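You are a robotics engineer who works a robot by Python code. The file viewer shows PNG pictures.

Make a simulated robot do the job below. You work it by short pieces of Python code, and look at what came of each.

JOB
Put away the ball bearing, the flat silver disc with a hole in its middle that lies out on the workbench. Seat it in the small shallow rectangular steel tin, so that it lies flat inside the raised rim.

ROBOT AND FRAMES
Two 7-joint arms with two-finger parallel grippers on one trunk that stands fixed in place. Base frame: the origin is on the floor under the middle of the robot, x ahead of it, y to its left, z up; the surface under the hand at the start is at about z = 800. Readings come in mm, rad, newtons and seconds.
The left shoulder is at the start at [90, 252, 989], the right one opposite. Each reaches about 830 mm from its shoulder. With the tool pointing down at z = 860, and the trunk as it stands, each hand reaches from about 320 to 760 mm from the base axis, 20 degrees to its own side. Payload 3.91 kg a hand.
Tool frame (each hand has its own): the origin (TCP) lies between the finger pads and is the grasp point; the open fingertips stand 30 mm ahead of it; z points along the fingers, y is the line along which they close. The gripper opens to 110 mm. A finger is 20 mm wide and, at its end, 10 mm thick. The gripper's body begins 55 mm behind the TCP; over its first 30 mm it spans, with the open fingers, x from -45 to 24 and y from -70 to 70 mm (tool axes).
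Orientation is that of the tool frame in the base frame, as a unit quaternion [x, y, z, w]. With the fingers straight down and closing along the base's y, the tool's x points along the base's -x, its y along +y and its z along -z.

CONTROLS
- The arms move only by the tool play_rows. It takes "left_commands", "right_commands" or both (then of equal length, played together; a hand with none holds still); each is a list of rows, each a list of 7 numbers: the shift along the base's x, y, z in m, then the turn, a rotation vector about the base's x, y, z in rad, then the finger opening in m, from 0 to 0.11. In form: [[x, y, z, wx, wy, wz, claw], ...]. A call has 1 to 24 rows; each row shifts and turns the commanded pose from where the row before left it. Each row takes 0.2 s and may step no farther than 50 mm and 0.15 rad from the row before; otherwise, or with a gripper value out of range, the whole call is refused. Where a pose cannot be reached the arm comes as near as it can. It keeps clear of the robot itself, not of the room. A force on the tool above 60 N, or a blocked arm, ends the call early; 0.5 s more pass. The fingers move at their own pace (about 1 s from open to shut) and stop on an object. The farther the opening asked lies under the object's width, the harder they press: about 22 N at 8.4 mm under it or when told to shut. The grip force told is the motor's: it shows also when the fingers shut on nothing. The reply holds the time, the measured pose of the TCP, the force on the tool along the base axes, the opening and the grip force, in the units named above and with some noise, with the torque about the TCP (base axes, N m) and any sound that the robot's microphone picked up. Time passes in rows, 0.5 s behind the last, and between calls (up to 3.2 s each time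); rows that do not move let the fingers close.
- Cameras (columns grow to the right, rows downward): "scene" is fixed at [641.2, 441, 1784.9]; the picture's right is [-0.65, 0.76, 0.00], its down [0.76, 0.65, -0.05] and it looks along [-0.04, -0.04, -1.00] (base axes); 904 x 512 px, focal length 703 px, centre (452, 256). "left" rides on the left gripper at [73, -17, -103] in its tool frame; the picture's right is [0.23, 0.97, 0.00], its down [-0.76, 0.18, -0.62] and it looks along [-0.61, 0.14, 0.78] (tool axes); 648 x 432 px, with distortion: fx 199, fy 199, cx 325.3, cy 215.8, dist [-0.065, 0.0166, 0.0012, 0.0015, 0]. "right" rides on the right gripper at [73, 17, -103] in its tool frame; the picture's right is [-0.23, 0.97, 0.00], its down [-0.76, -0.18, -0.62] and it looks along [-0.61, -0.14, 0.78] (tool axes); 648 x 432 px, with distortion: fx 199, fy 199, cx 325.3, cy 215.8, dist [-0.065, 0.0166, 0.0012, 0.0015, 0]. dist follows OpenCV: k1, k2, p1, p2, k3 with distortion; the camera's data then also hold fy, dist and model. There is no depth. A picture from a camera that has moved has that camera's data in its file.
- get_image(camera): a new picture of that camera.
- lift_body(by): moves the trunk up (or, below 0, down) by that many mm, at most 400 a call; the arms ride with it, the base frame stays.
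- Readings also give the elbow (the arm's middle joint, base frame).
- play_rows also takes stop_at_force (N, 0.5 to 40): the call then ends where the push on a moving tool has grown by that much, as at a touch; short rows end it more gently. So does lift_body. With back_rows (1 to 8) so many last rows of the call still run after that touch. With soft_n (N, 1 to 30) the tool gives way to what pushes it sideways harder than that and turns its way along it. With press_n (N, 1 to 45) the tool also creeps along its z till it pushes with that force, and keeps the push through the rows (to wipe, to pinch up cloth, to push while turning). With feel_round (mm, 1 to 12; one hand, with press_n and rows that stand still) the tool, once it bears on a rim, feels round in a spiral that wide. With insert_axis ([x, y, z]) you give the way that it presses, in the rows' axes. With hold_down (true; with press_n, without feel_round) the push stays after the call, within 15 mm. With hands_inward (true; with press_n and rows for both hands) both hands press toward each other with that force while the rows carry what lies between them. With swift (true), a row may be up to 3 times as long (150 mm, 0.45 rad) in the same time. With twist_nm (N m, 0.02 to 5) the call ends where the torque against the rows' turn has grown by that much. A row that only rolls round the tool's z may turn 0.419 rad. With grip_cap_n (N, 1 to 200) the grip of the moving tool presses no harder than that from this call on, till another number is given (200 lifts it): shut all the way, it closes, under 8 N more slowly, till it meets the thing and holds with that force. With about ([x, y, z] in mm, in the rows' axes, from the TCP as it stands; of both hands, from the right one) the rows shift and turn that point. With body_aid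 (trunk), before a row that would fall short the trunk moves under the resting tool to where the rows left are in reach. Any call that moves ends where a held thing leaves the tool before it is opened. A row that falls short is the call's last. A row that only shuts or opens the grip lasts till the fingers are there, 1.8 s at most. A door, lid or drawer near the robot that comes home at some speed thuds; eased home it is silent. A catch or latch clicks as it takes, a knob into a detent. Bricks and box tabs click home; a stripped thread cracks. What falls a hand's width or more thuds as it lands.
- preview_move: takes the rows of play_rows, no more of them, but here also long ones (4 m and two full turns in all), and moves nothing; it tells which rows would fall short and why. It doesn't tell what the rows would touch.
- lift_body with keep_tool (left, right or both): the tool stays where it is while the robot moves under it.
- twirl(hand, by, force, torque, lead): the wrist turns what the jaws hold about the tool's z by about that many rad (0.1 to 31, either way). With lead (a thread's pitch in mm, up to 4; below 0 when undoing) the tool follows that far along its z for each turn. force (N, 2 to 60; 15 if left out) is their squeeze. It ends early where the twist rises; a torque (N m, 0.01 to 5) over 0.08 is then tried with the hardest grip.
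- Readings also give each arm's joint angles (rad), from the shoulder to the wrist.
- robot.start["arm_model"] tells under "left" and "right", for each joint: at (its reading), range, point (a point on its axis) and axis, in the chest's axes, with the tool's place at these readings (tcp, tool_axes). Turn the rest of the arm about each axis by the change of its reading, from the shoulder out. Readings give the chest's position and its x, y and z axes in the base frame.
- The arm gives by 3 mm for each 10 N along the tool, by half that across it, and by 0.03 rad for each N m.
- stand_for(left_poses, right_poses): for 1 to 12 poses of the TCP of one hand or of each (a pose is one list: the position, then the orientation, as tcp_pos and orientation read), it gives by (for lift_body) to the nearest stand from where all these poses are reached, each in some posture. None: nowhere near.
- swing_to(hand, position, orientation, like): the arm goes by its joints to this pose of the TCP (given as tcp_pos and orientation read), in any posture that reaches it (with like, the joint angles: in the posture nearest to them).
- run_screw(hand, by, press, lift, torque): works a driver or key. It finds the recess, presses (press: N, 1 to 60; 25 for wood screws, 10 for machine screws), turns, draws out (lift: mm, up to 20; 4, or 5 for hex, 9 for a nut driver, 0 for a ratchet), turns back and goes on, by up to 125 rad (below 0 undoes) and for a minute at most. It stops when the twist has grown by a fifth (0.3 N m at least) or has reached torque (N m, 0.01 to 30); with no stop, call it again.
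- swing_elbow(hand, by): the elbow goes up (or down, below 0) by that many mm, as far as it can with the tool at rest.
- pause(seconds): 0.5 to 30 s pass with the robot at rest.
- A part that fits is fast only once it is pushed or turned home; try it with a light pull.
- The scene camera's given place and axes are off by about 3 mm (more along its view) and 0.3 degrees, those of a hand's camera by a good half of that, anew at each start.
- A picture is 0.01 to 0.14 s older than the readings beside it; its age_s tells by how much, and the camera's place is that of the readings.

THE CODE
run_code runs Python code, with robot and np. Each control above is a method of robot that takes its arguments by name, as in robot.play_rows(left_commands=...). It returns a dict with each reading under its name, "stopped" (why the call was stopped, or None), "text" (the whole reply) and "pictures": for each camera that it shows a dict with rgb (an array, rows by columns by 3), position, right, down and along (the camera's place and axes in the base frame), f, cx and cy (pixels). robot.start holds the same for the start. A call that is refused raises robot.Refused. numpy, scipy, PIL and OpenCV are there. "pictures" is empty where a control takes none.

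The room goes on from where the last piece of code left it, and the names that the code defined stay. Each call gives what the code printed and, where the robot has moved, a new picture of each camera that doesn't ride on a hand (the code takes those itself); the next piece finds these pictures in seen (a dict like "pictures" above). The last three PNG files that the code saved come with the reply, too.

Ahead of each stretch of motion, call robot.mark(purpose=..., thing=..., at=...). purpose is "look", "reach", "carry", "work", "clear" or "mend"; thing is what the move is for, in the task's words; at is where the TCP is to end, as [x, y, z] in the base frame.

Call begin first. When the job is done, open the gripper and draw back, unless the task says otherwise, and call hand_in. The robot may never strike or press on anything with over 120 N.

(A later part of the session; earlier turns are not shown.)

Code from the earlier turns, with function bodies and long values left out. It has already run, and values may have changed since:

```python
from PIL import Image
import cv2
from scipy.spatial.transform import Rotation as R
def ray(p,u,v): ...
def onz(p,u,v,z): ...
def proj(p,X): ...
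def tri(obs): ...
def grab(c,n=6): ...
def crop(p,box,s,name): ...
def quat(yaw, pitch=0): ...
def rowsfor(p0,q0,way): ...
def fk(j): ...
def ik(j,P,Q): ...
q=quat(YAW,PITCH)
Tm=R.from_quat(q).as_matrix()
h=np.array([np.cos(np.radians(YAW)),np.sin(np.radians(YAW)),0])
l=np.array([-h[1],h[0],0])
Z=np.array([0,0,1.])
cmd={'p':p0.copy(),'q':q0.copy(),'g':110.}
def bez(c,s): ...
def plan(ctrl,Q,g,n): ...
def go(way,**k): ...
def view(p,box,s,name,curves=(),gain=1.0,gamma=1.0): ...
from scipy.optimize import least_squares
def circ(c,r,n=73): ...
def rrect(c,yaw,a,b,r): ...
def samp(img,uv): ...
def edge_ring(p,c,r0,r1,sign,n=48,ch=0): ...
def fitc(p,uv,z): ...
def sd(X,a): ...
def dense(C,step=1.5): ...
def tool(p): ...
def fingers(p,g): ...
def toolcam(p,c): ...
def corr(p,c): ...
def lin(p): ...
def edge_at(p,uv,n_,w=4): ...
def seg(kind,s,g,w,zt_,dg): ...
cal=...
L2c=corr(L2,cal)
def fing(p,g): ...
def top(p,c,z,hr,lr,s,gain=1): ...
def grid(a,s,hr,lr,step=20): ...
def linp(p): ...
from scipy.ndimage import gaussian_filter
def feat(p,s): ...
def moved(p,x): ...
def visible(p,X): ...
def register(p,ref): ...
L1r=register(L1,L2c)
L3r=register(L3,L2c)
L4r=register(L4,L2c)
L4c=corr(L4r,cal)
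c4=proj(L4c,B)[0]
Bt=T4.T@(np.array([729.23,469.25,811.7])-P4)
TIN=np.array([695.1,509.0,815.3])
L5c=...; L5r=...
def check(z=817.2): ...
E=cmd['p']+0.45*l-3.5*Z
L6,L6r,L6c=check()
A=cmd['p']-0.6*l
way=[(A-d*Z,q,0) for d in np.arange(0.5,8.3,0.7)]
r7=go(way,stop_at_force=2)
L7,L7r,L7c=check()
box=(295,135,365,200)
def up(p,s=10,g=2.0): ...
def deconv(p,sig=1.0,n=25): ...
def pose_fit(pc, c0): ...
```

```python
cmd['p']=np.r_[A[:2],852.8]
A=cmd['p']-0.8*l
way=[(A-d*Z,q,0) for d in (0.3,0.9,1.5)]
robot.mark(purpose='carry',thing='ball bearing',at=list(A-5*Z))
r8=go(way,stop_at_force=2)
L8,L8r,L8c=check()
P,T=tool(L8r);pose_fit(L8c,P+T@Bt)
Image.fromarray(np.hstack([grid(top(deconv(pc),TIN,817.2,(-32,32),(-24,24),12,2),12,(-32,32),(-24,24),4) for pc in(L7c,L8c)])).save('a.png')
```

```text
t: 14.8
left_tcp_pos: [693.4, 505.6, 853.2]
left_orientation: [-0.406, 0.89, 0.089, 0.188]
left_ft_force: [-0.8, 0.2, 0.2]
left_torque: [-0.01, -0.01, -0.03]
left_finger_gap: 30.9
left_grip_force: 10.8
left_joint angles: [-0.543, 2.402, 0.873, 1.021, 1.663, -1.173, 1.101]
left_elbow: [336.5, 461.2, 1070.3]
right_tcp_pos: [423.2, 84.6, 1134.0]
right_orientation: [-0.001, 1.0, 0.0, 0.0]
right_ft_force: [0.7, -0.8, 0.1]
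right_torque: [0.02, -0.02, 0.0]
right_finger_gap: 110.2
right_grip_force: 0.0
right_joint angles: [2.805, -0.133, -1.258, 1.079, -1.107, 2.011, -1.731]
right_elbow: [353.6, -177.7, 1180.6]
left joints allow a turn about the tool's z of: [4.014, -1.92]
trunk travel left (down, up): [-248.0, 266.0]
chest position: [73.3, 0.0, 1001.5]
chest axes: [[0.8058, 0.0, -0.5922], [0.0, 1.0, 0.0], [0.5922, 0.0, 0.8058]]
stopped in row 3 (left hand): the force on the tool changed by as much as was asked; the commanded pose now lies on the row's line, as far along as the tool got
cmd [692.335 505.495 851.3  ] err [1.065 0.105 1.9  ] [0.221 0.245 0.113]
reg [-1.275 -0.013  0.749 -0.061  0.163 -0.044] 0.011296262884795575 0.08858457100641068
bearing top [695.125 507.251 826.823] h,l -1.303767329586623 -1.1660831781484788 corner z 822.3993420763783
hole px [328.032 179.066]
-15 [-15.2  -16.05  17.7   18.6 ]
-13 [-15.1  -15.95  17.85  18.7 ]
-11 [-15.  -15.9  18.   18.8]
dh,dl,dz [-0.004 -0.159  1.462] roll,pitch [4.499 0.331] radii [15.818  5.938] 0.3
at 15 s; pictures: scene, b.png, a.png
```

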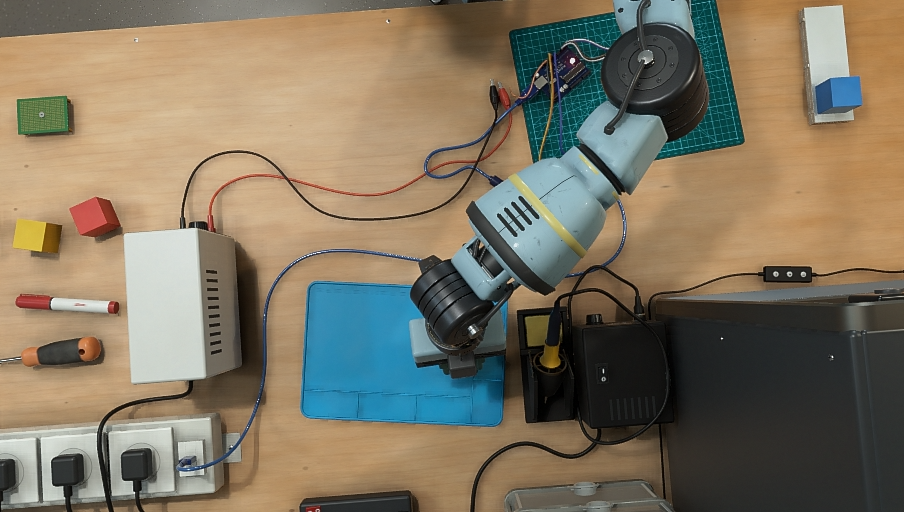

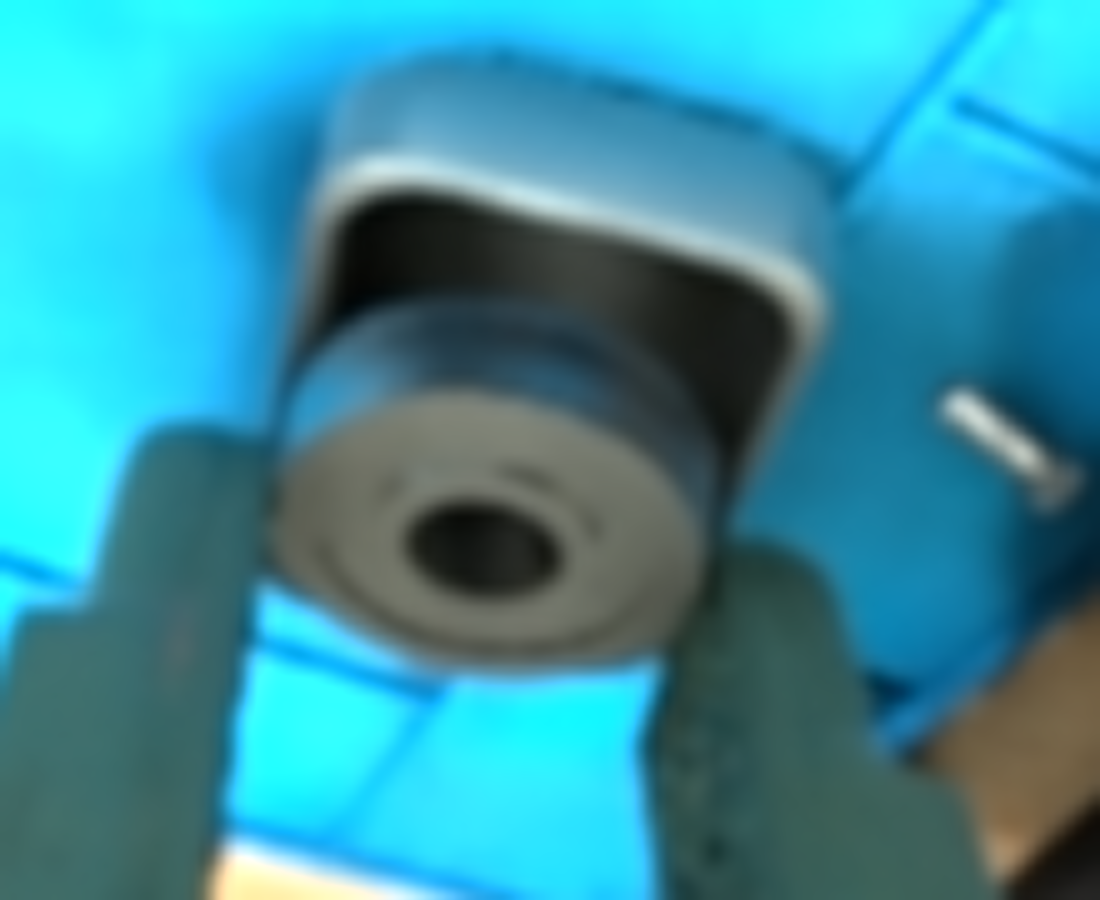

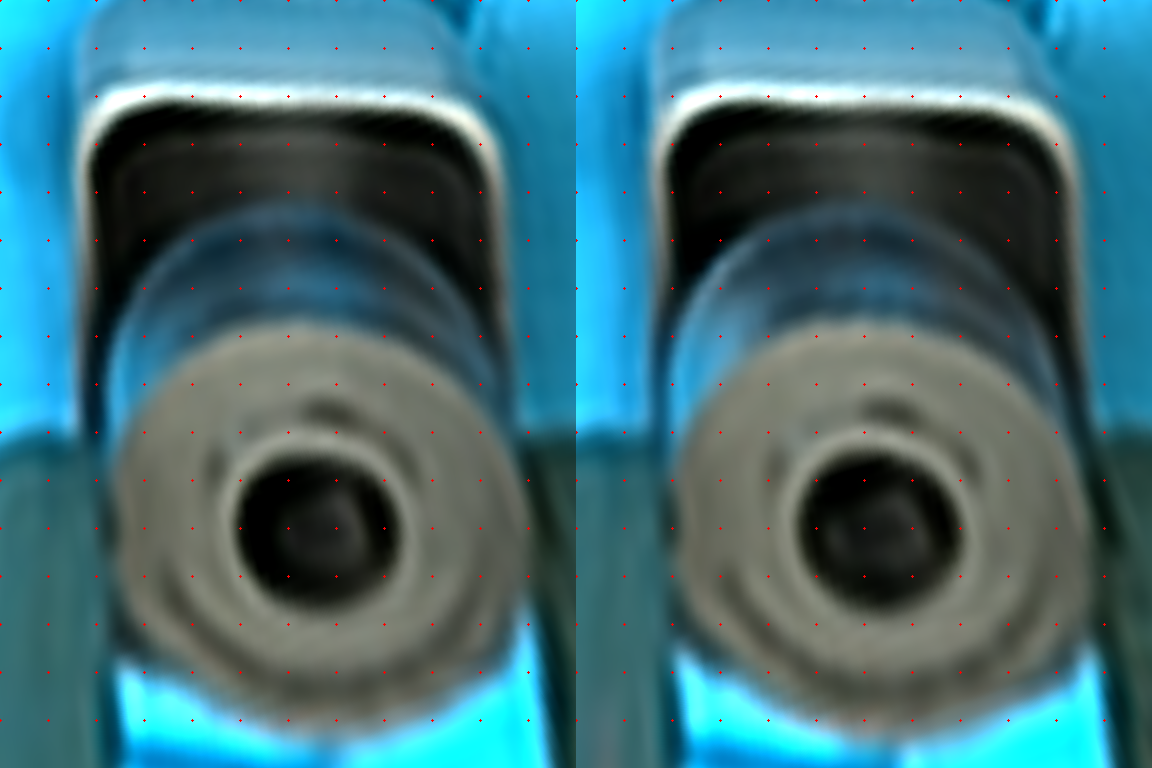

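```python
cmd['p']=np.r_[A[:2],852.8]
A=cmd['p']+1.0*l
way=[(A+0.3*Z,q,0),(A,q,0),(A-0.6*Z,q,0),(A-1.2*Z,q,0),(A-1.8*Z,q,0)]
robot.mark(purpose='carry',thing='ball bearing',at=list(A-5*Z))
r9=go(way,stop_at_force=3)
L9,L9r,L9c=check()
P,T=tool(L9r);pose_fit(L9c,P+T@Bt)
Image.fromarray(np.hstack([grid(top(deconv(pc),TIN,817.2,(-32,32),(-24,24),12,2),12,(-32,32),(-24,24),4) for pc in(L8c,L9c)])).save('a.png')
```

```text
t: 16.8
left_tcp_pos: [692.4, 504.9, 852.9]
left_orientation: [-0.406, 0.89, 0.089, 0.188]
left_ft_force: [-0.7, 0.4, 0.9]
left_torque: [0.0, 0.0, 0.02]
left_finger_gap: 30.9
left_grip_force: 10.9
left_joint angles: [-0.541, 2.398, 0.873, 1.025, 1.663, -1.173, 1.103]
left_elbow: [336.5, 461.2, 1070.3]
right_tcp_pos: [423.2, 84.5, 1134.0]
right_orientation: [-0.001, 1.0, 0.0, 0.0]
right_ft_force: [-0.7, -0.4, -0.1]
right_torque: [-0.01, -0.01, -0.05]
right_finger_gap: 110.2
right_grip_force: 0.1
right_joint angles: [2.805, -0.133, -1.258, 1.079, -1.107, 2.011, -1.731]
right_elbow: [353.6, -177.7, 1180.6]
left joints allow a turn about the tool's z of: [4.014, -1.92]
trunk travel left (down, up): [-248.0, 266.0]
chest position: [73.3, 0.0, 1001.5]
chest axes: [[0.8058, 0.0, -0.5922], [0.0, 1.0, 0.0], [0.5922, 0.0, 0.8058]]
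stopped in row 5 (left hand): the force on the tool changed by as much as was asked; the commanded pose now lies on the row's line, as far along as the tool got
cmd [691.58  506.151 851.   ] err [ 0.82  -1.251  1.9  ] [0.221 0.245 0.113]
reg [ 0.039 -1.525  1.598 -0.103  0.182 -0.108] 0.01077855094809139 0.08873160363038378
bearing top [694.341 507.786 826.857] h,l -1.413856426867511 -0.2233205502237809 corner z 822.4335620797746
hole px [328.041 179.101]
-15 [-15.9  -16.8   16.8   17.65]
-13 [-16.  -16.8  16.9  17.8]
-11 [-15.9  -16.85  17.2   17.95]
dh,dl,dz [-0.004 -0.126  1.523] roll,pitch [4.353 0.041] radii [15.699  5.917] 0.31
at 17 s; pictures: scene, b.png, a.png
```

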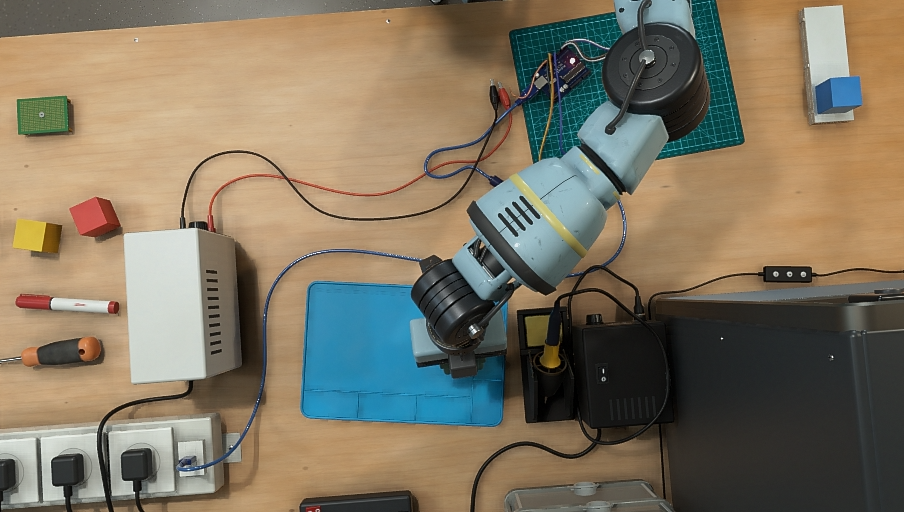

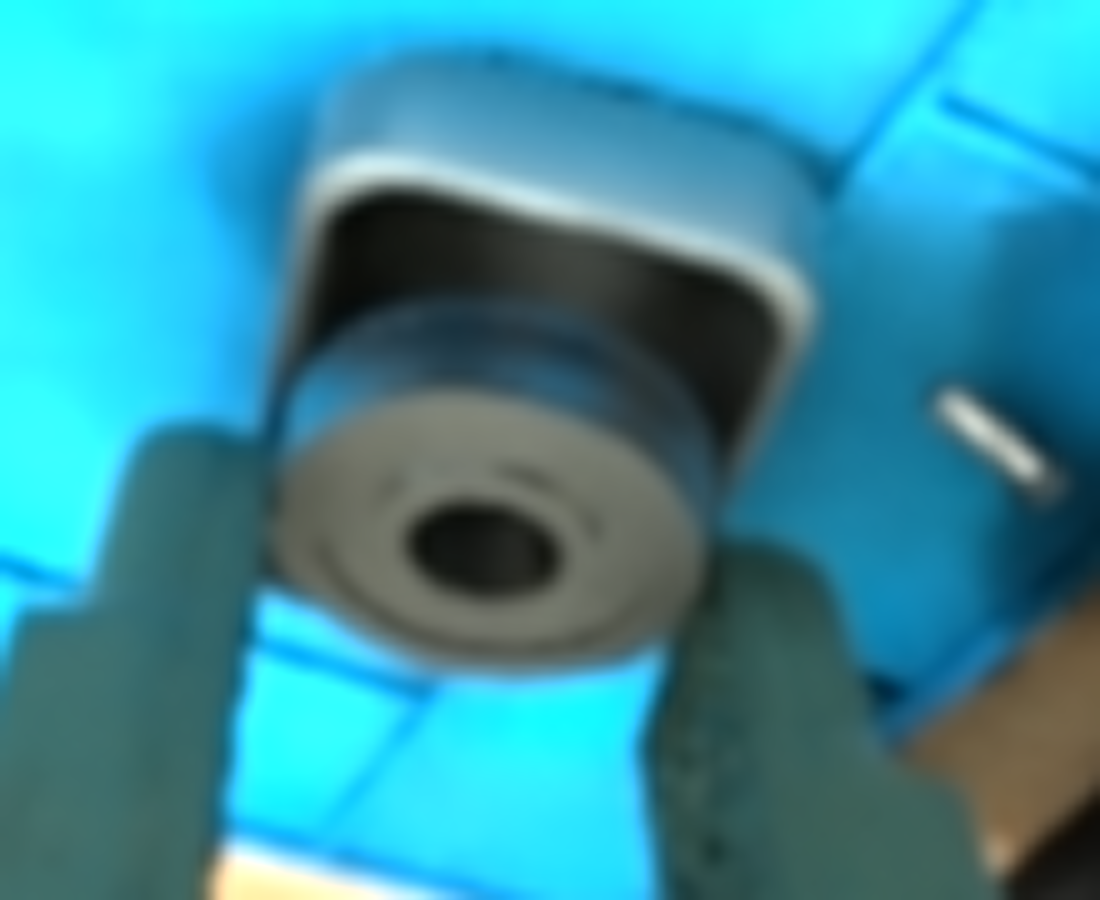

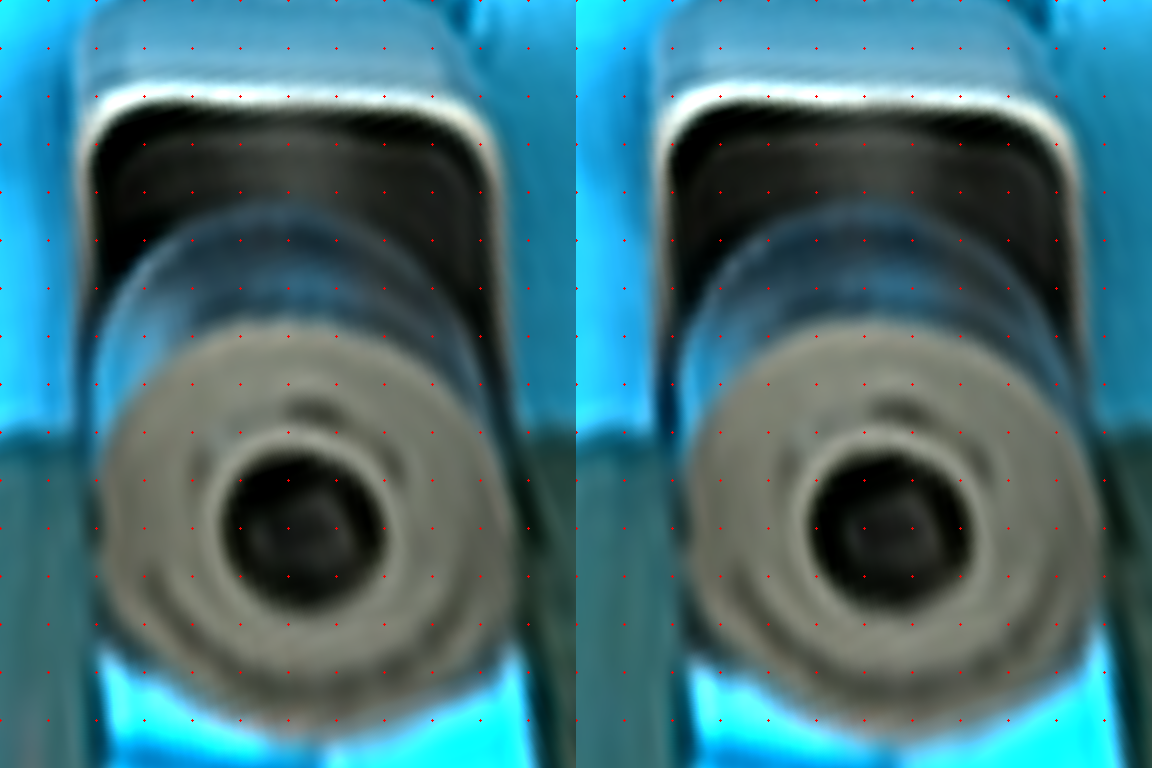

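```python
L1cc=corr(L1r,cal);L3cc=corr(L3r,cal)
ims=[top(deconv(pc),TIN,817.2,(-44,32),(-30,24),8,2.2) for pc in(L1cc,L2c,L4c)]
Image.fromarray(np.hstack([grid(a,8,(-44,32),(-30,24),4) for a in ims])).save('a.png')
view(deconv(L2c),(350,145,435,220),14,'b.png',gain=2.2)
view(deconv(L4c),(360,155,440,230),14,'c.png',gain=2.2)
for nm,pc in(('L1',L1cc),('L2',L2c),('L4',L4c),('L5',L5c),('L6',L6c),('L7',L7c),('L8',L8c),('L9',L9c)):
    lp=linp(pc)['avg'][...,0];o=[];o2=[]
    for ll in(-9,-6,-3,0,3,6,9):
        tt=np.arange(-27,-20,.05);v=samp(lp,proj(pc,np.r_[TIN[:2],817.2]+ll*l+tt[:,None]*h));o.append(tt[v.argmax()]);o2.append(tt[np.gradient(v).argmin()])
    s_=[]
    for s in(-1,1):
      for hh in(-16,-12,-8):
        tt=np.arange(14,21,.05);v=samp(lp,proj(pc,np.r_[TIN[:2],817.2]+hh*h+s*tt[:,None]*l));s_.append(s*tt[v.argmax()])
    c=pc['position']-np.r_[TIN[:2],817.2]
    print(nm,np.array([c@h,c@l,c[2]]).round(0),'near',np.array(o),np.array(o2),'sides',np.array(s_))
```

```text
L1 [-138.  -75.  128.] near [-24.65 -24.55 -24.4  -24.35 -24.35 -24.35 -24.3 ] [-23.6  -23.5  -23.25 -23.1  -22.95 -22.95 -22.95] sides [-17.3  -16.95 -16.8   18.15  18.3   18.4 ]
L2 [-120.  -72.   99.] near [-24.4  -24.5  -24.5  -24.55 -24.3  -24.15 -24.1 ] [-23.5  -23.5  -23.45 -23.45 -23.2  -23.05 -22.95] sides [-17.45 -17.05 -14.    17.95  18.25  18.45]
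L4 [-120.  -72.   86.] near [-24.85 -24.8  -24.6  -24.7  -24.55 -24.35 -24.15] [-23.75 -23.7  -23.55 -23.45 -23.35 -23.05 -22.9 ] sides [-15.6  -16.7  -14.    18.4   18.45  18.5 ]
L5 [-113.  -20.  106.] near [-24.35 -24.25 -24.1  -24.   -23.9  -23.95 -23.85] [-23.35 -23.3  -23.2  -23.1  -22.95 -22.9  -22.75] sides [-17.1  -17.1  -17.2   17.45  17.6   17.75]
L6 [-114.  -19.  103.] near [-24.   -24.   -23.95 -23.75 -23.7  -23.7  -23.75] [-23.   -22.95 -22.85 -22.75 -22.75 -22.7  -22.7 ] sides [-17.   -17.1  -17.4   17.6   17.8   18.15]
L7 [-114.  -20.  101.] near [-24.5  -24.35 -24.15 -24.1  -24.15 -23.95 -23.8 ] [-23.55 -23.35 -23.15 -23.1  -23.1  -23.   -22.85] sides [-17.15 -17.1  -17.35  17.4   17.7   18.  ]
L8 [-114.  -21.  101.] near [-24.5  -24.2  -24.1  -24.15 -24.15 -24.   -23.85] [-23.45 -23.3  -23.2  -23.2  -23.1  -22.9  -22.75] sides [-17.2  -17.1  -17.3   17.45  17.65  17.95]
L9 [-114.  -20.  101.] near [-24.5  -24.3  -24.05 -24.1  -24.1  -23.95 -23.8 ] [-23.45 -23.3  -23.15 -23.1  -23.15 -22.95 -22.75] sides [-17.05 -17.1  -17.05  17.45  17.8   18.  ]
at 17 s; pictures: a.png, b.png, c.png
```

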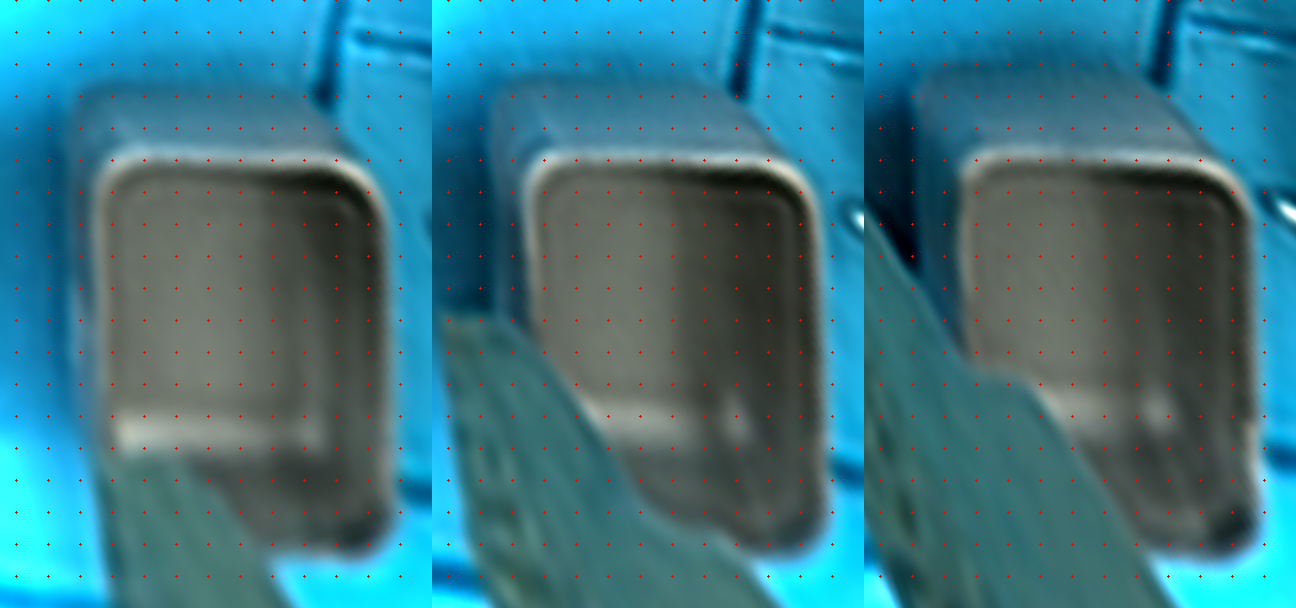

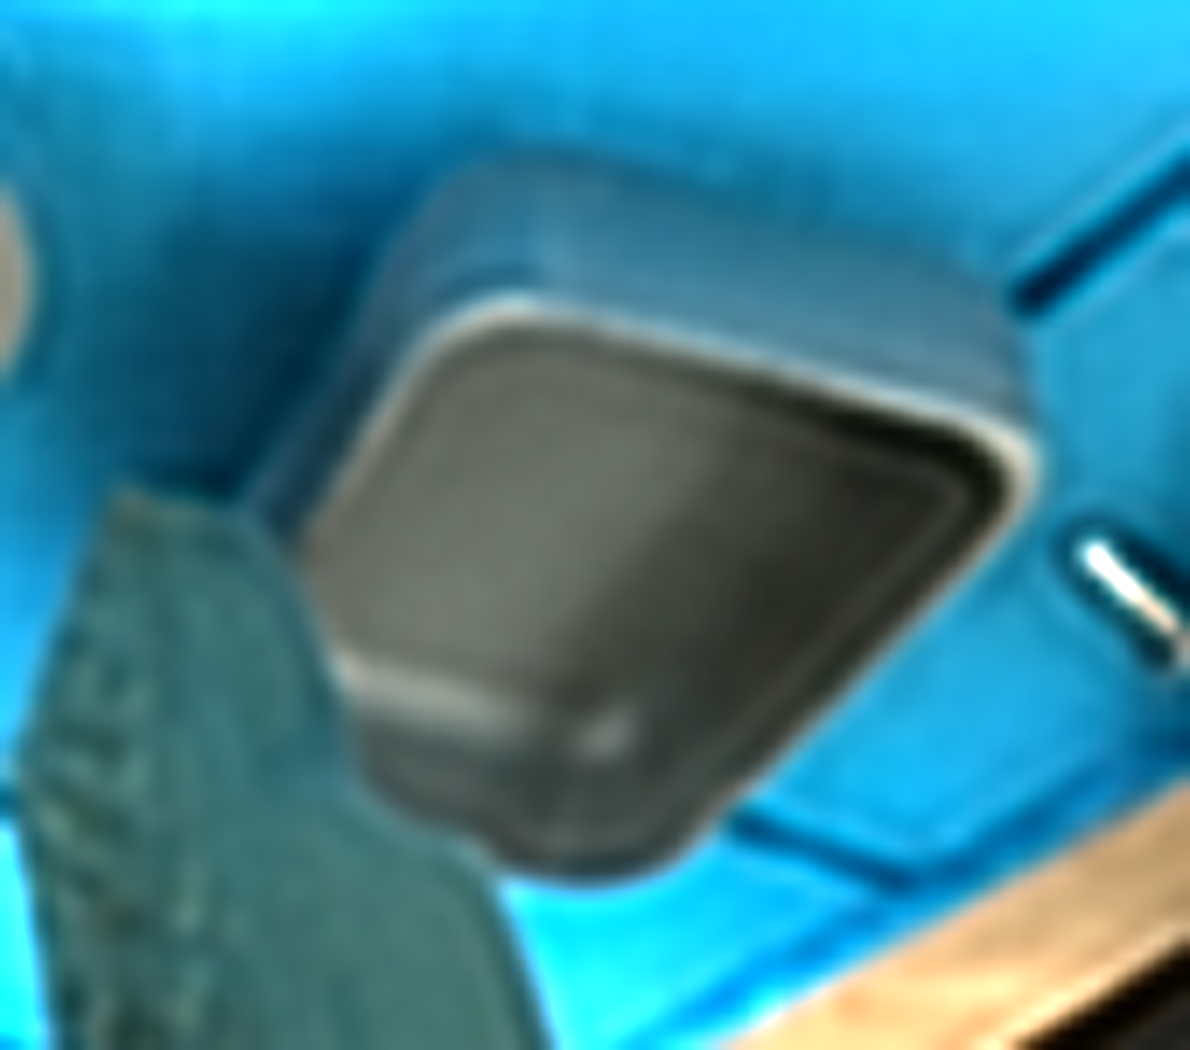

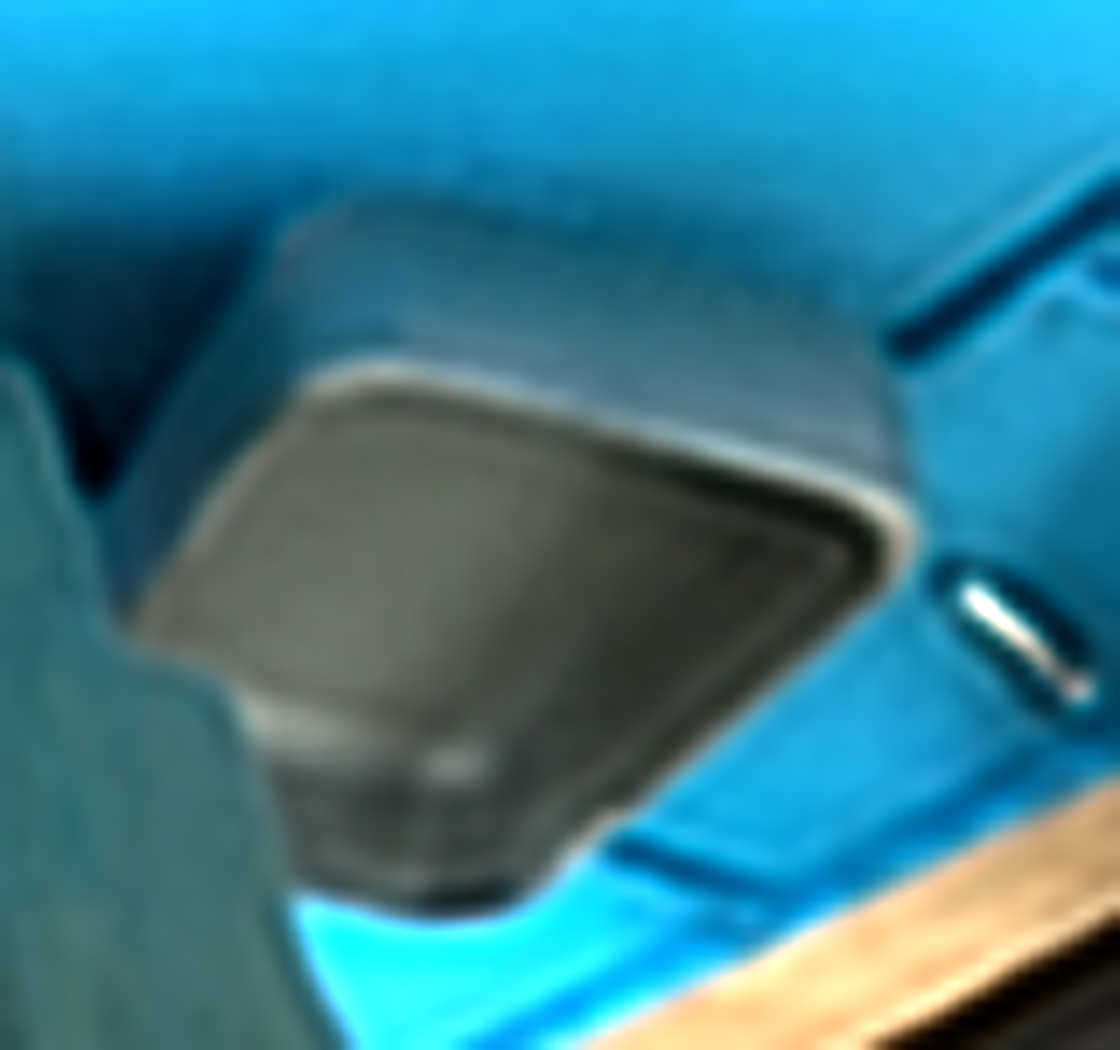

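```python
cmd['p']=np.r_[A[:2],852.8];base=cmd['p'].copy()
piv=Tm@Bt+16.5*l-7.8*Z   # bearing's lower edge on the +l side, from the TCP
def tilt(dl,dz,deg,dh=0):
    Q=R.from_rotvec(np.radians(deg)*h)
    return (base+piv+dl*l+dz*Z+dh*h-Q.apply(piv),(Q*R.from_quat(q)).as_quat(),0)
way=[tilt(.5,.8,0.3),tilt(1.7,1.2,1.2),tilt(2.5,1.2,2.5),tilt(2.5,1.1,3.6),tilt(2.5,1.0,4.5),tilt(2.5,.8,5)]
def full(prev):
    p,pr,pc=check();P,T=tool(pr);x=pose_fit(pc,P+T@Bt)
    lp=linp(pc)['avg'][...,0];s_=[]
    for s in(-1,1):
        for hh in(-16,-14,-12):
            tt=np.arange(13,22,.05);v=samp(lp,proj(pc,np.r_[TIN[:2],817.2]+hh*h+s*tt[:,None]*l));s_.append(s*tt[v.argmax()])
    o=[]
    for ll in(-9,0,9):
        tt=np.arange(-28,-19,.05);v=samp(lp,proj(pc,np.r_[TIN[:2],817.2]+ll*l+tt[:,None]*h));o.append(tt[v.argmax()])
    print('tin sides',np.array(s_),'near',np.array(o),'bearing top l,z',(x[:3]-TIN)@l,x[2])
    Image.fromarray(np.hstack([grid(top(deconv(c),TIN,817.2,(-32,32),(-24,24),12,2),12,(-32,32),(-24,24),4) for c in(prev,pc)])).save('a.png')
    return pc
print(robot.preview_move(left_commands=rowsfor(cmd['p'],cmd['q'],way))['text'])
robot.mark(purpose='carry',thing='ball bearing',at=list(way[-1][0]))
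r10=go(way,stop_at_force=4)
L10c=full(L9c)
```

```text
every row is in reach
t: 18.5
left_tcp_pos: [692.5, 504.8, 852.6]
left_orientation: [-0.395, 0.893, 0.128, 0.173]
left_ft_force: [1.2, -0.7, 1.7]
left_torque: [0.02, 0.06, -0.01]
left_finger_gap: 29.2
left_grip_force: 10.7
left_joint angles: [-0.555, 2.447, 0.852, 0.976, 1.656, -1.227, 1.072]
left_elbow: [351.6, 445.2, 1072.1]
right_tcp_pos: [423.2, 84.5, 1134.0]
right_orientation: [-0.001, 1.0, 0.0, 0.0]
right_ft_force: [-0.7, -0.2, -0.6]
right_torque: [0.0, -0.01, -0.03]
right_finger_gap: 110.2
right_grip_force: 0.0
right_joint angles: [2.805, -0.133, -1.258, 1.079, -1.107, 2.011, -1.731]
right_elbow: [353.6, -177.7, 1180.6]
left joints allow a turn about the tool's z of: [4.014, -1.92]
trunk travel left (down, up): [-248.0, 266.0]
chest position: [73.3, -0.1, 1001.5]
chest axes: [[0.8058, 0.0001, -0.5921], [0.0, 1.0, 0.0001], [0.5921, 0.0, 0.8058]]
cmd [691.939 505.839 852.053] err [ 0.561 -1.039  0.547] [ 0.426 -0.005 -0.169]
reg [ 0.007 -0.408  1.528 -0.472  0.104 -0.176] 0.013417238226744784 0.08698569401990218
bearing top [692.886 509.354 826.716] h,l -1.1852442723089383 1.9034562218983713 corner z 822.3282702696308
hole px [327.953 179.453]
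-15 [-18.2  -19.05  15.05  15.85]
-13 [-18.05 -18.95  15.15  16.  ]
-11 [-18.   -18.8   15.2   16.05]
dh,dl,dz [-0.005 -0.369  1.97 ] roll,pitch [6.297 0.501] radii [15.65   5.863] 0.41
tin sides [-17.15 -17.   -16.9   17.8   17.9   17.95] near [-24.35 -24.   -23.9 ] bearing top l,z 1.5339978100731064 828.6863844057134
at 18 s; pictures: scene, b.png, a.png
```

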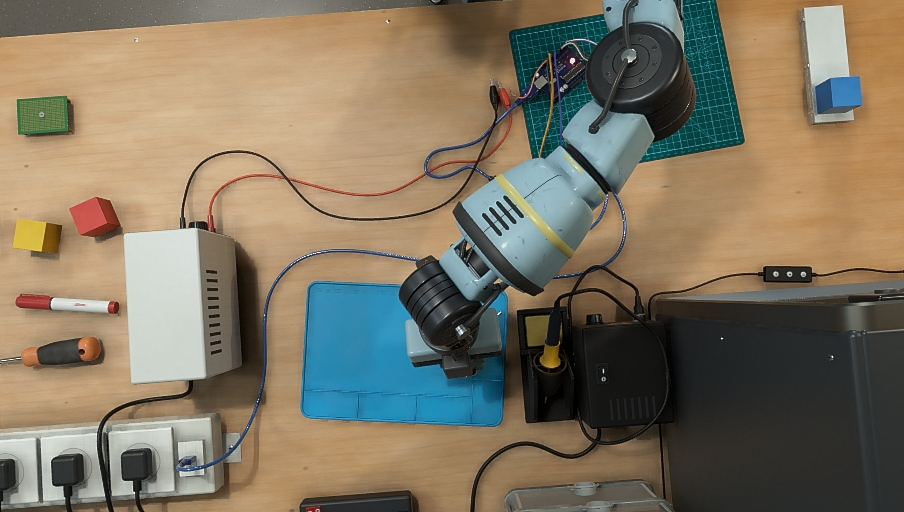

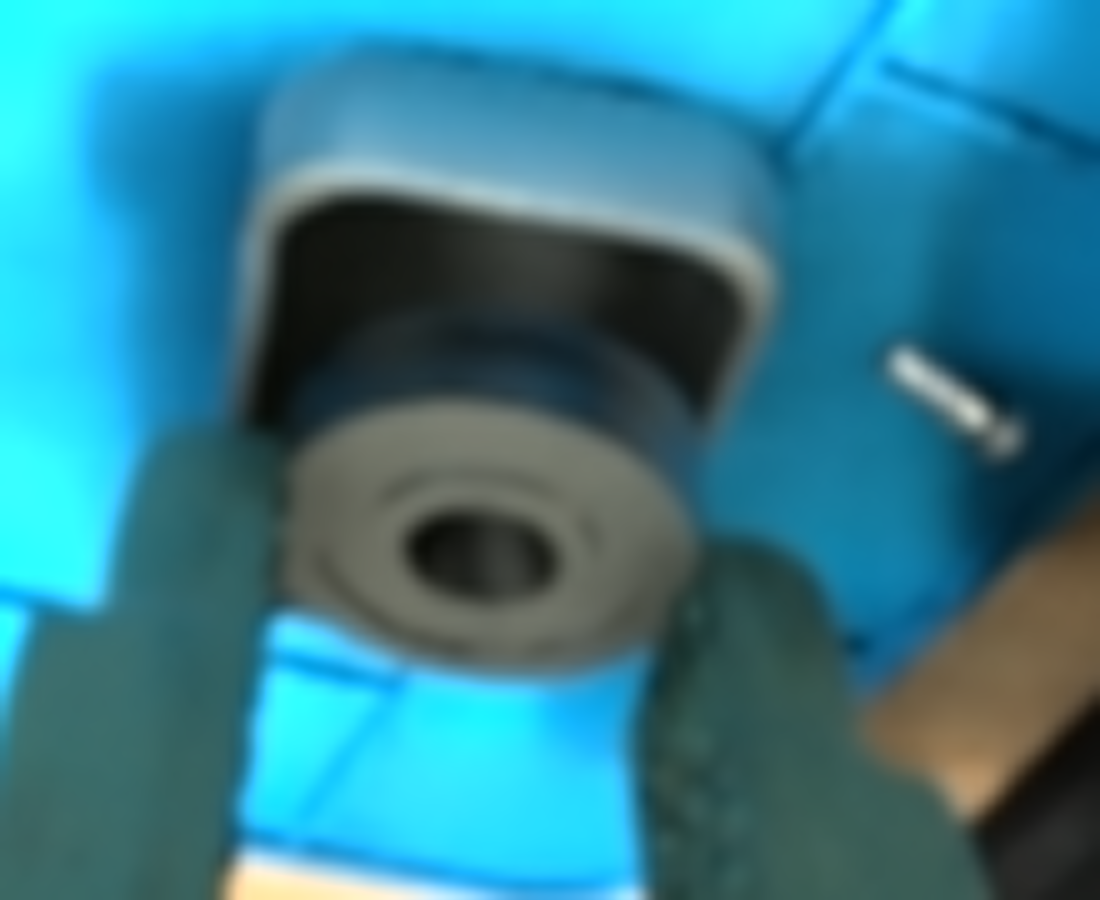

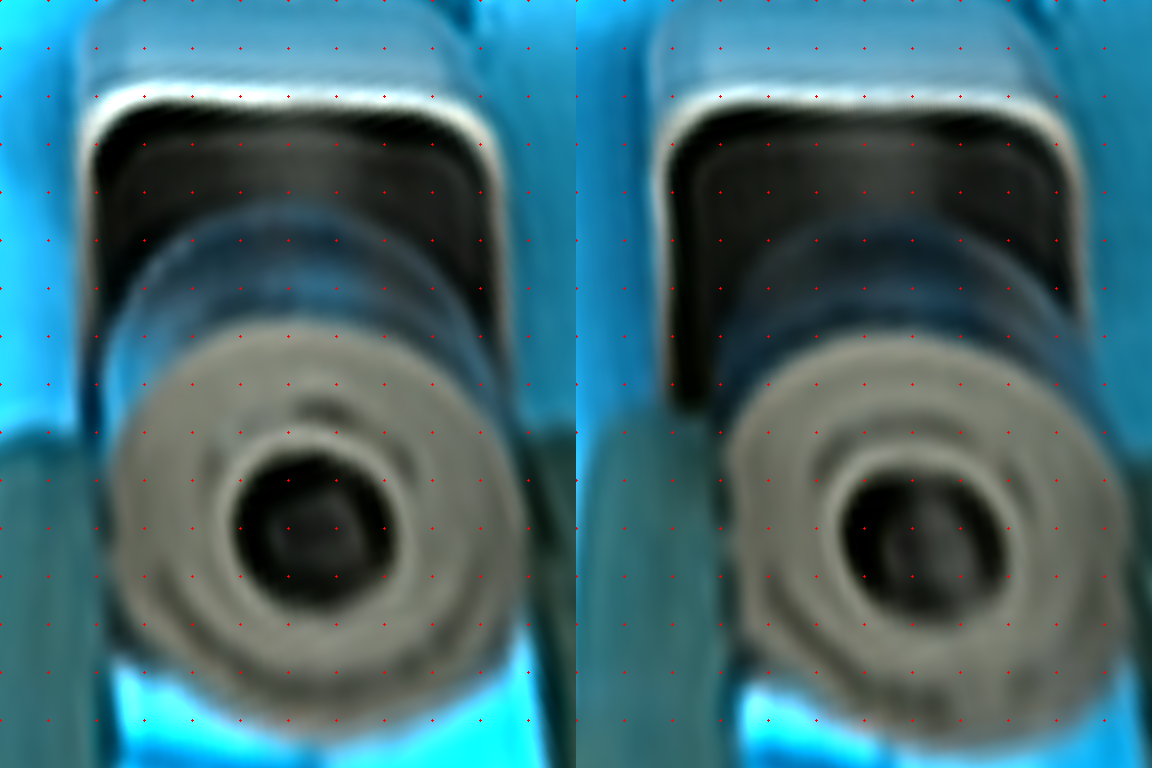

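```python
r=robot.pause(seconds=1.0);print('\n'.join(x for x in r['text'].split('\n') if x.startswith('left')))
L11c=full(L10c)
def pose2(pc,show=None):
    # pose of the bearing's top face in the tool frame, expressed as if the tool had the nominal orientation
    d=toolcam(pc,cal);d.update(position=Tm@d['position'],right=Tm@d['right'],down=Tm@d['down'],along=Tm@d['along'])
    img=linp(pc)['avg'];c0=Tm@Bt;x=np.r_[c0+Z,0,0,15.4,5.95]
    def ring(x,r,t):
        Q=R.from_rotvec(np.radians(x[3])*h+np.radians(x[4])*l).as_matrix()
        return x[:3]+(r*np.cos(t))[:,None]*(Q@h)+(r*np.sin(t))[:,None]*(Q@l)
    for it in range(3):
        E=[]
        for k,ts in((5,np.r_[np.arange(125,240,5),np.arange(-25,45,5)]),(6,np.arange(0,360,10))):
            for t in np.radians(ts):
                rr=x[k]+np.arange(-2.2,2.2,.02);uv=proj(d,ring(x,rr,t+0*rr))
                if k==6:v=samp(img[...,0],uv)
                elif np.cos(t)<0:v=-samp(img[...,0],uv)
                else:v=samp(img[...,2],uv)
                e=uv[np.gradient(v).argmax()];E.append((k,ray(d,*e),e))
        def res(x):
            n=R.from_rotvec(np.radians(x[3])*h+np.radians(x[4])*l).apply(Z)
            return np.r_[[np.linalg.norm(d['position']+v*((x[:3]-d['position'])@n)/(v@n)-x[:3])-x[k] for k,v,_ in E],(x[:3]-c0)@h*2]
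        f=least_squares(res,x,loss='soft_l1',f_scale=.1);x=f.x
    print('dl,dz',np.array([(x[:3]-c0)@l,x[2]-c0[2]]),'roll,pitch',x[3:5],'radii',x[5:],f.fun.std().round(2));return x
for pc in(L4c,L5c,L6c,L7c,L8c,L9c,L10c,L11c):pose2(pc)
box=(290,135,365,205)
Image.fromarray(np.hstack([up(L9c),up(L11c)])).save('c.png')
```

```text
left_tcp_pos: [692.3, 504.9, 852.6]
left_orientation: [-0.396, 0.893, 0.127, 0.173]
left_ft_force: [0.0, 0.5, 2.4]
left_mean force: [0.41, -0.04, 2.38]
left_torque: [-0.01, 0.03, 0.02]
left_finger_gap: 29.2
left_grip_force: 10.0
left_joint angles: [-0.557, 2.447, 0.852, 0.974, 1.658, -1.227, 1.072]
left_elbow: [348.9, 448.0, 1070.8]
reg [ 0.066 -0.625  1.483 -0.182  0.204 -0.111] 0.013635762373969344 0.08684841973429239
bearing top [692.714 509.236 826.62 ] h,l -1.3872595781261188 1.9555713502393628 corner z 822.2334030325273
hole px [327.951 179.443]
-15 [-18.2  -19.05  15.2   15.95]
-13 [-18.   -18.9   15.15  16.  ]
-11 [-17.95 -18.75  15.2   16.05]
dh,dl,dz [-0.004 -0.371  1.953] roll,pitch [ 6.811 -0.174] radii [15.461  5.828] 0.42
tin sides [-17.1  -16.9  -16.8   17.95  18.    18.  ] near [-24.6  -24.25 -23.95] bearing top l,z 1.5843856159772072 828.5730846355075
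dl,dz [-0.017 -0.053] roll,pitch [-0.109 -0.963] radii [15.551  5.996] 0.12
dl,dz [-0.046 -0.026] roll,pitch [ 0.159 -0.587] radii [15.682  5.99 ] 0.37
dl,dz [-0.055 -0.043] roll,pitch [ 0.466 -0.163] radii [15.681  5.965] 0.27
dl,dz [-0.072  1.269] roll,pitch [ 3.753 -0.177] radii [15.679  5.887] 0.11
dl,dz [-0.115  1.365] roll,pitch [4.106 0.077] radii [15.924  5.946] 0.14
dl,dz [-0.068  1.405] roll,pitch [ 3.988 -0.817] radii [15.657  5.888] 0.13
dl,dz [-0.199  1.91 ] roll,pitch [ 2.481 -0.275] radii [15.543  5.829] 0.12
dl,dz [-0.204  1.911] roll,pitch [ 2.372 -0.225] radii [15.57   5.818] 0.11
at 19 s; pictures: scene, b.png, a.png, c.png
```

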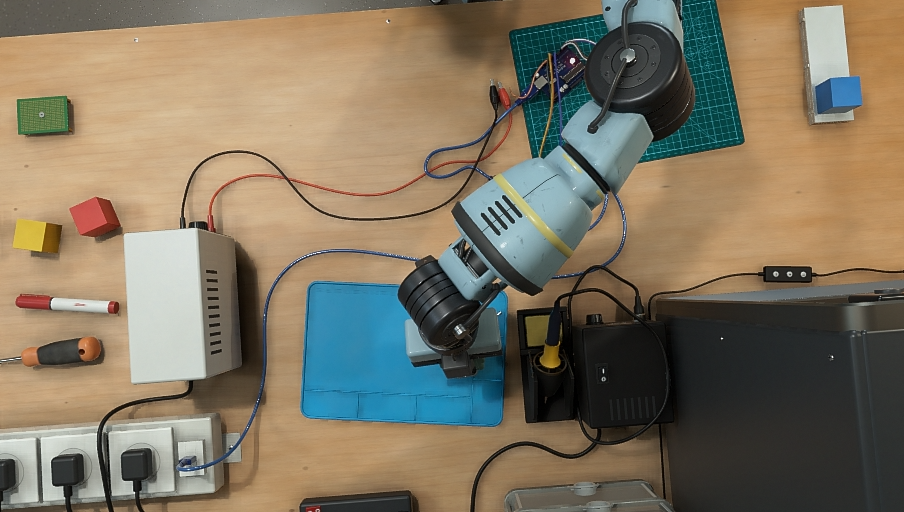

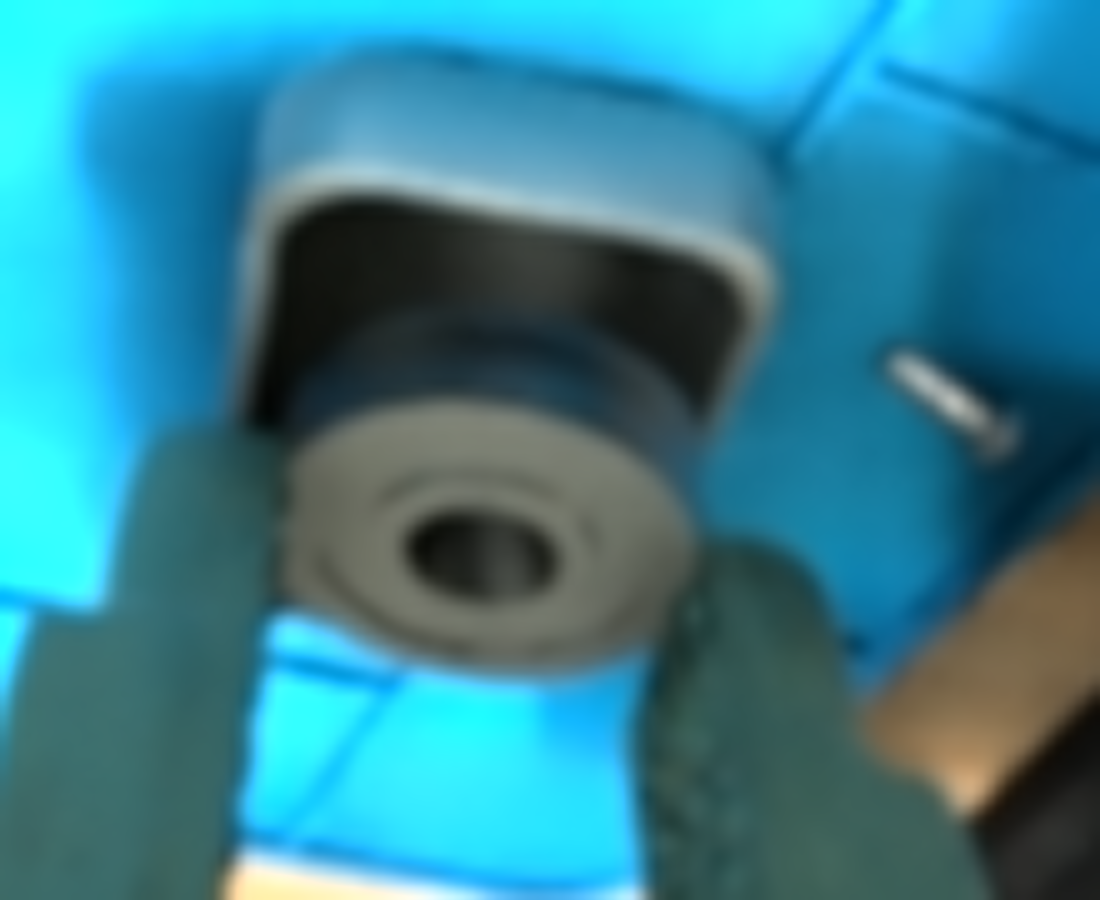

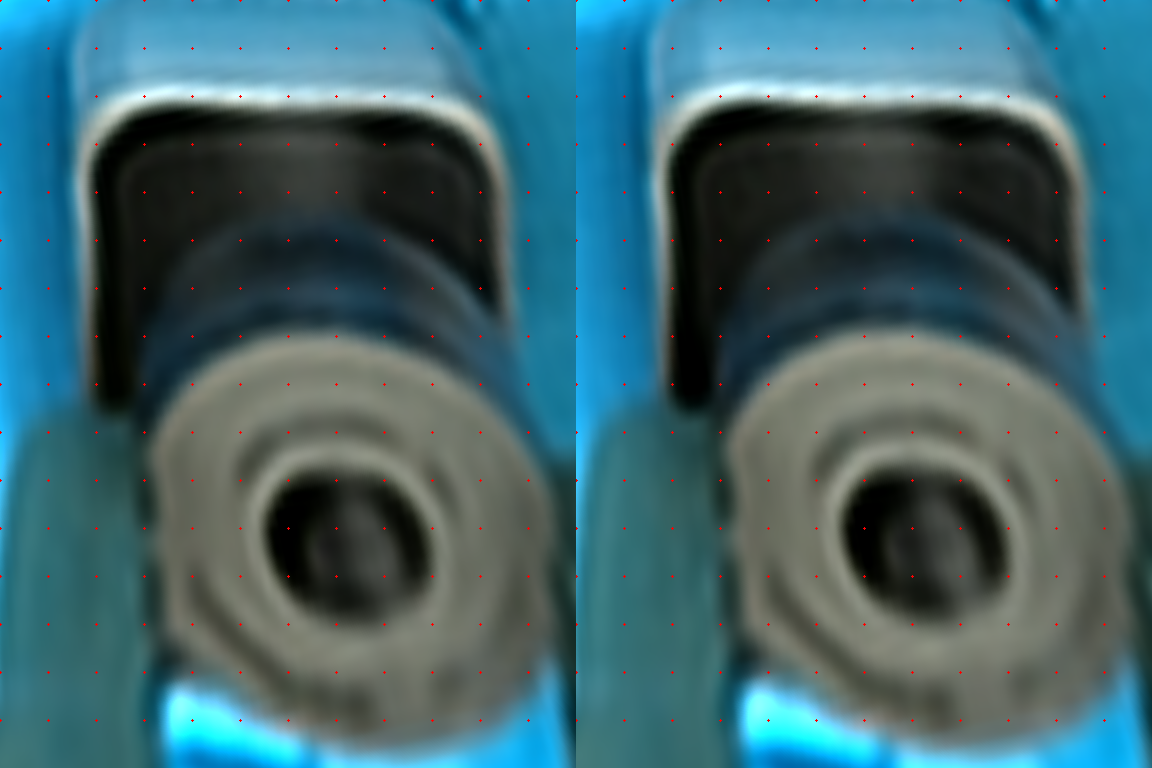

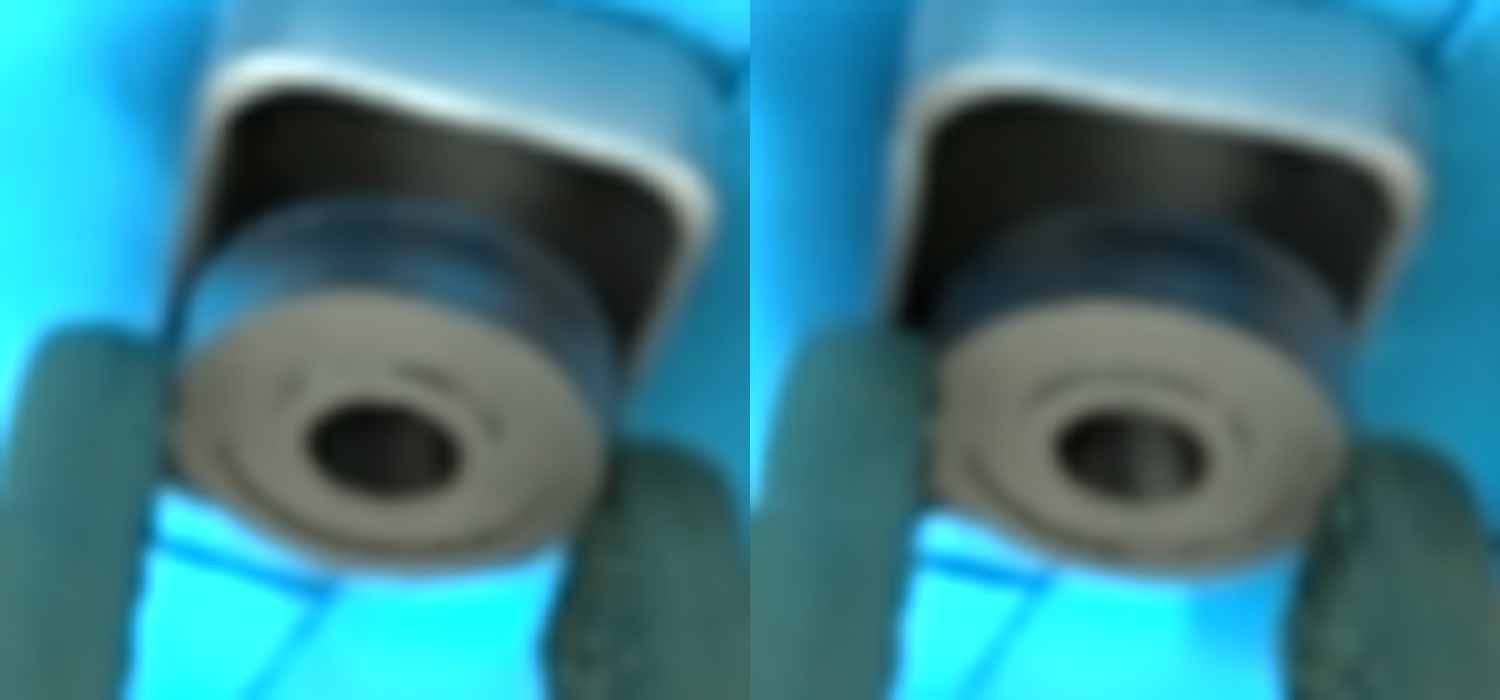

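```python
def go(way,**k):
    r=robot.play_rows(left_commands=rowsfor(cmd['p'],cmd['q'],way),**k)
    cmd.update(p=way[-1][0].copy(),q=np.array(way[-1][1]),g=way[-1][2])
    print('\n'.join(x for x in r['text'].split('\n') if not x.startswith(('right','chest','trunk','left joints'))))
    print('cmd',cmd['p'],'err',np.array(r['left_tcp_pos'])-cmd['p'])
    F=np.array(r.get('left_mean force',r['left_ft_force']));t=np.array(r['left_torque'])
    print('F hlz',np.array([F@h,F@l,F[2]]),'tau hlz',np.array([t@h,t@l,t[2]]))
    return r
way=[tilt(2.5,1.4,5.8),tilt(2.5,1.8,7),tilt(2.5,1.8,8)]+[tilt(2.5,1.8,8)]*3
robot.mark(purpose='carry',thing='ball bearing',at=list(way[-1][0]))
r12=go(way,stop_at_force=4)
L12c=full(L11c);pose2(L12c)
```

```text
t: 20.8
left_tcp_pos: [694.1, 504.7, 853.3]
left_orientation: [-0.391, 0.894, 0.148, 0.162]
left_ft_force: [-0.4, -0.2, 0.5]
left_mean force: [0.28, -0.29, 0.34]
left_torque: [0.02, 0.04, 0.02]
left_finger_gap: 29.2
left_grip_force: 10.2
left_joint angles: [-0.572, 2.482, 0.846, 0.929, 1.663, -1.262, 1.047]
left_elbow: [356.5, 436.6, 1069.2]
cmd [693.234 504.713 852.003] err [ 0.866 -0.013  1.297]
F hlz [-0.035 -0.402  0.34 ] tau hlz [0.043 0.011 0.02 ]
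reg [-0.433 -1.719 -0.368 -0.228  0.276 -0.056] 0.01600207089136234 0.08556864618387493
bearing top [692.891 509.335 826.098] h,l -1.1965283777261244 1.886686818207909 corner z 821.7529047299338
hole px [327.955 179.401]
-15 [-18.   -18.85  15.1   16.  ]
-13 [-18.   -18.8   15.2   16.15]
-11 [-17.9  -18.75  15.4   16.25]
dh,dl,dz [-0.006 -0.514  1.872] roll,pitch [8.427 0.08 ] radii [15.565  5.854] 0.56
tin sides [-16.95 -16.9  -16.9   17.9   18.05  18.15] near [-24.65 -24.25 -23.9 ] bearing top l,z 1.3730800594256347 827.9698299026608
dl,dz [-0.219  1.896] roll,pitch [ 2.525 -0.693] radii [15.491  5.835] 0.12
at 21 s; pictures: scene, b.png, a.png
```

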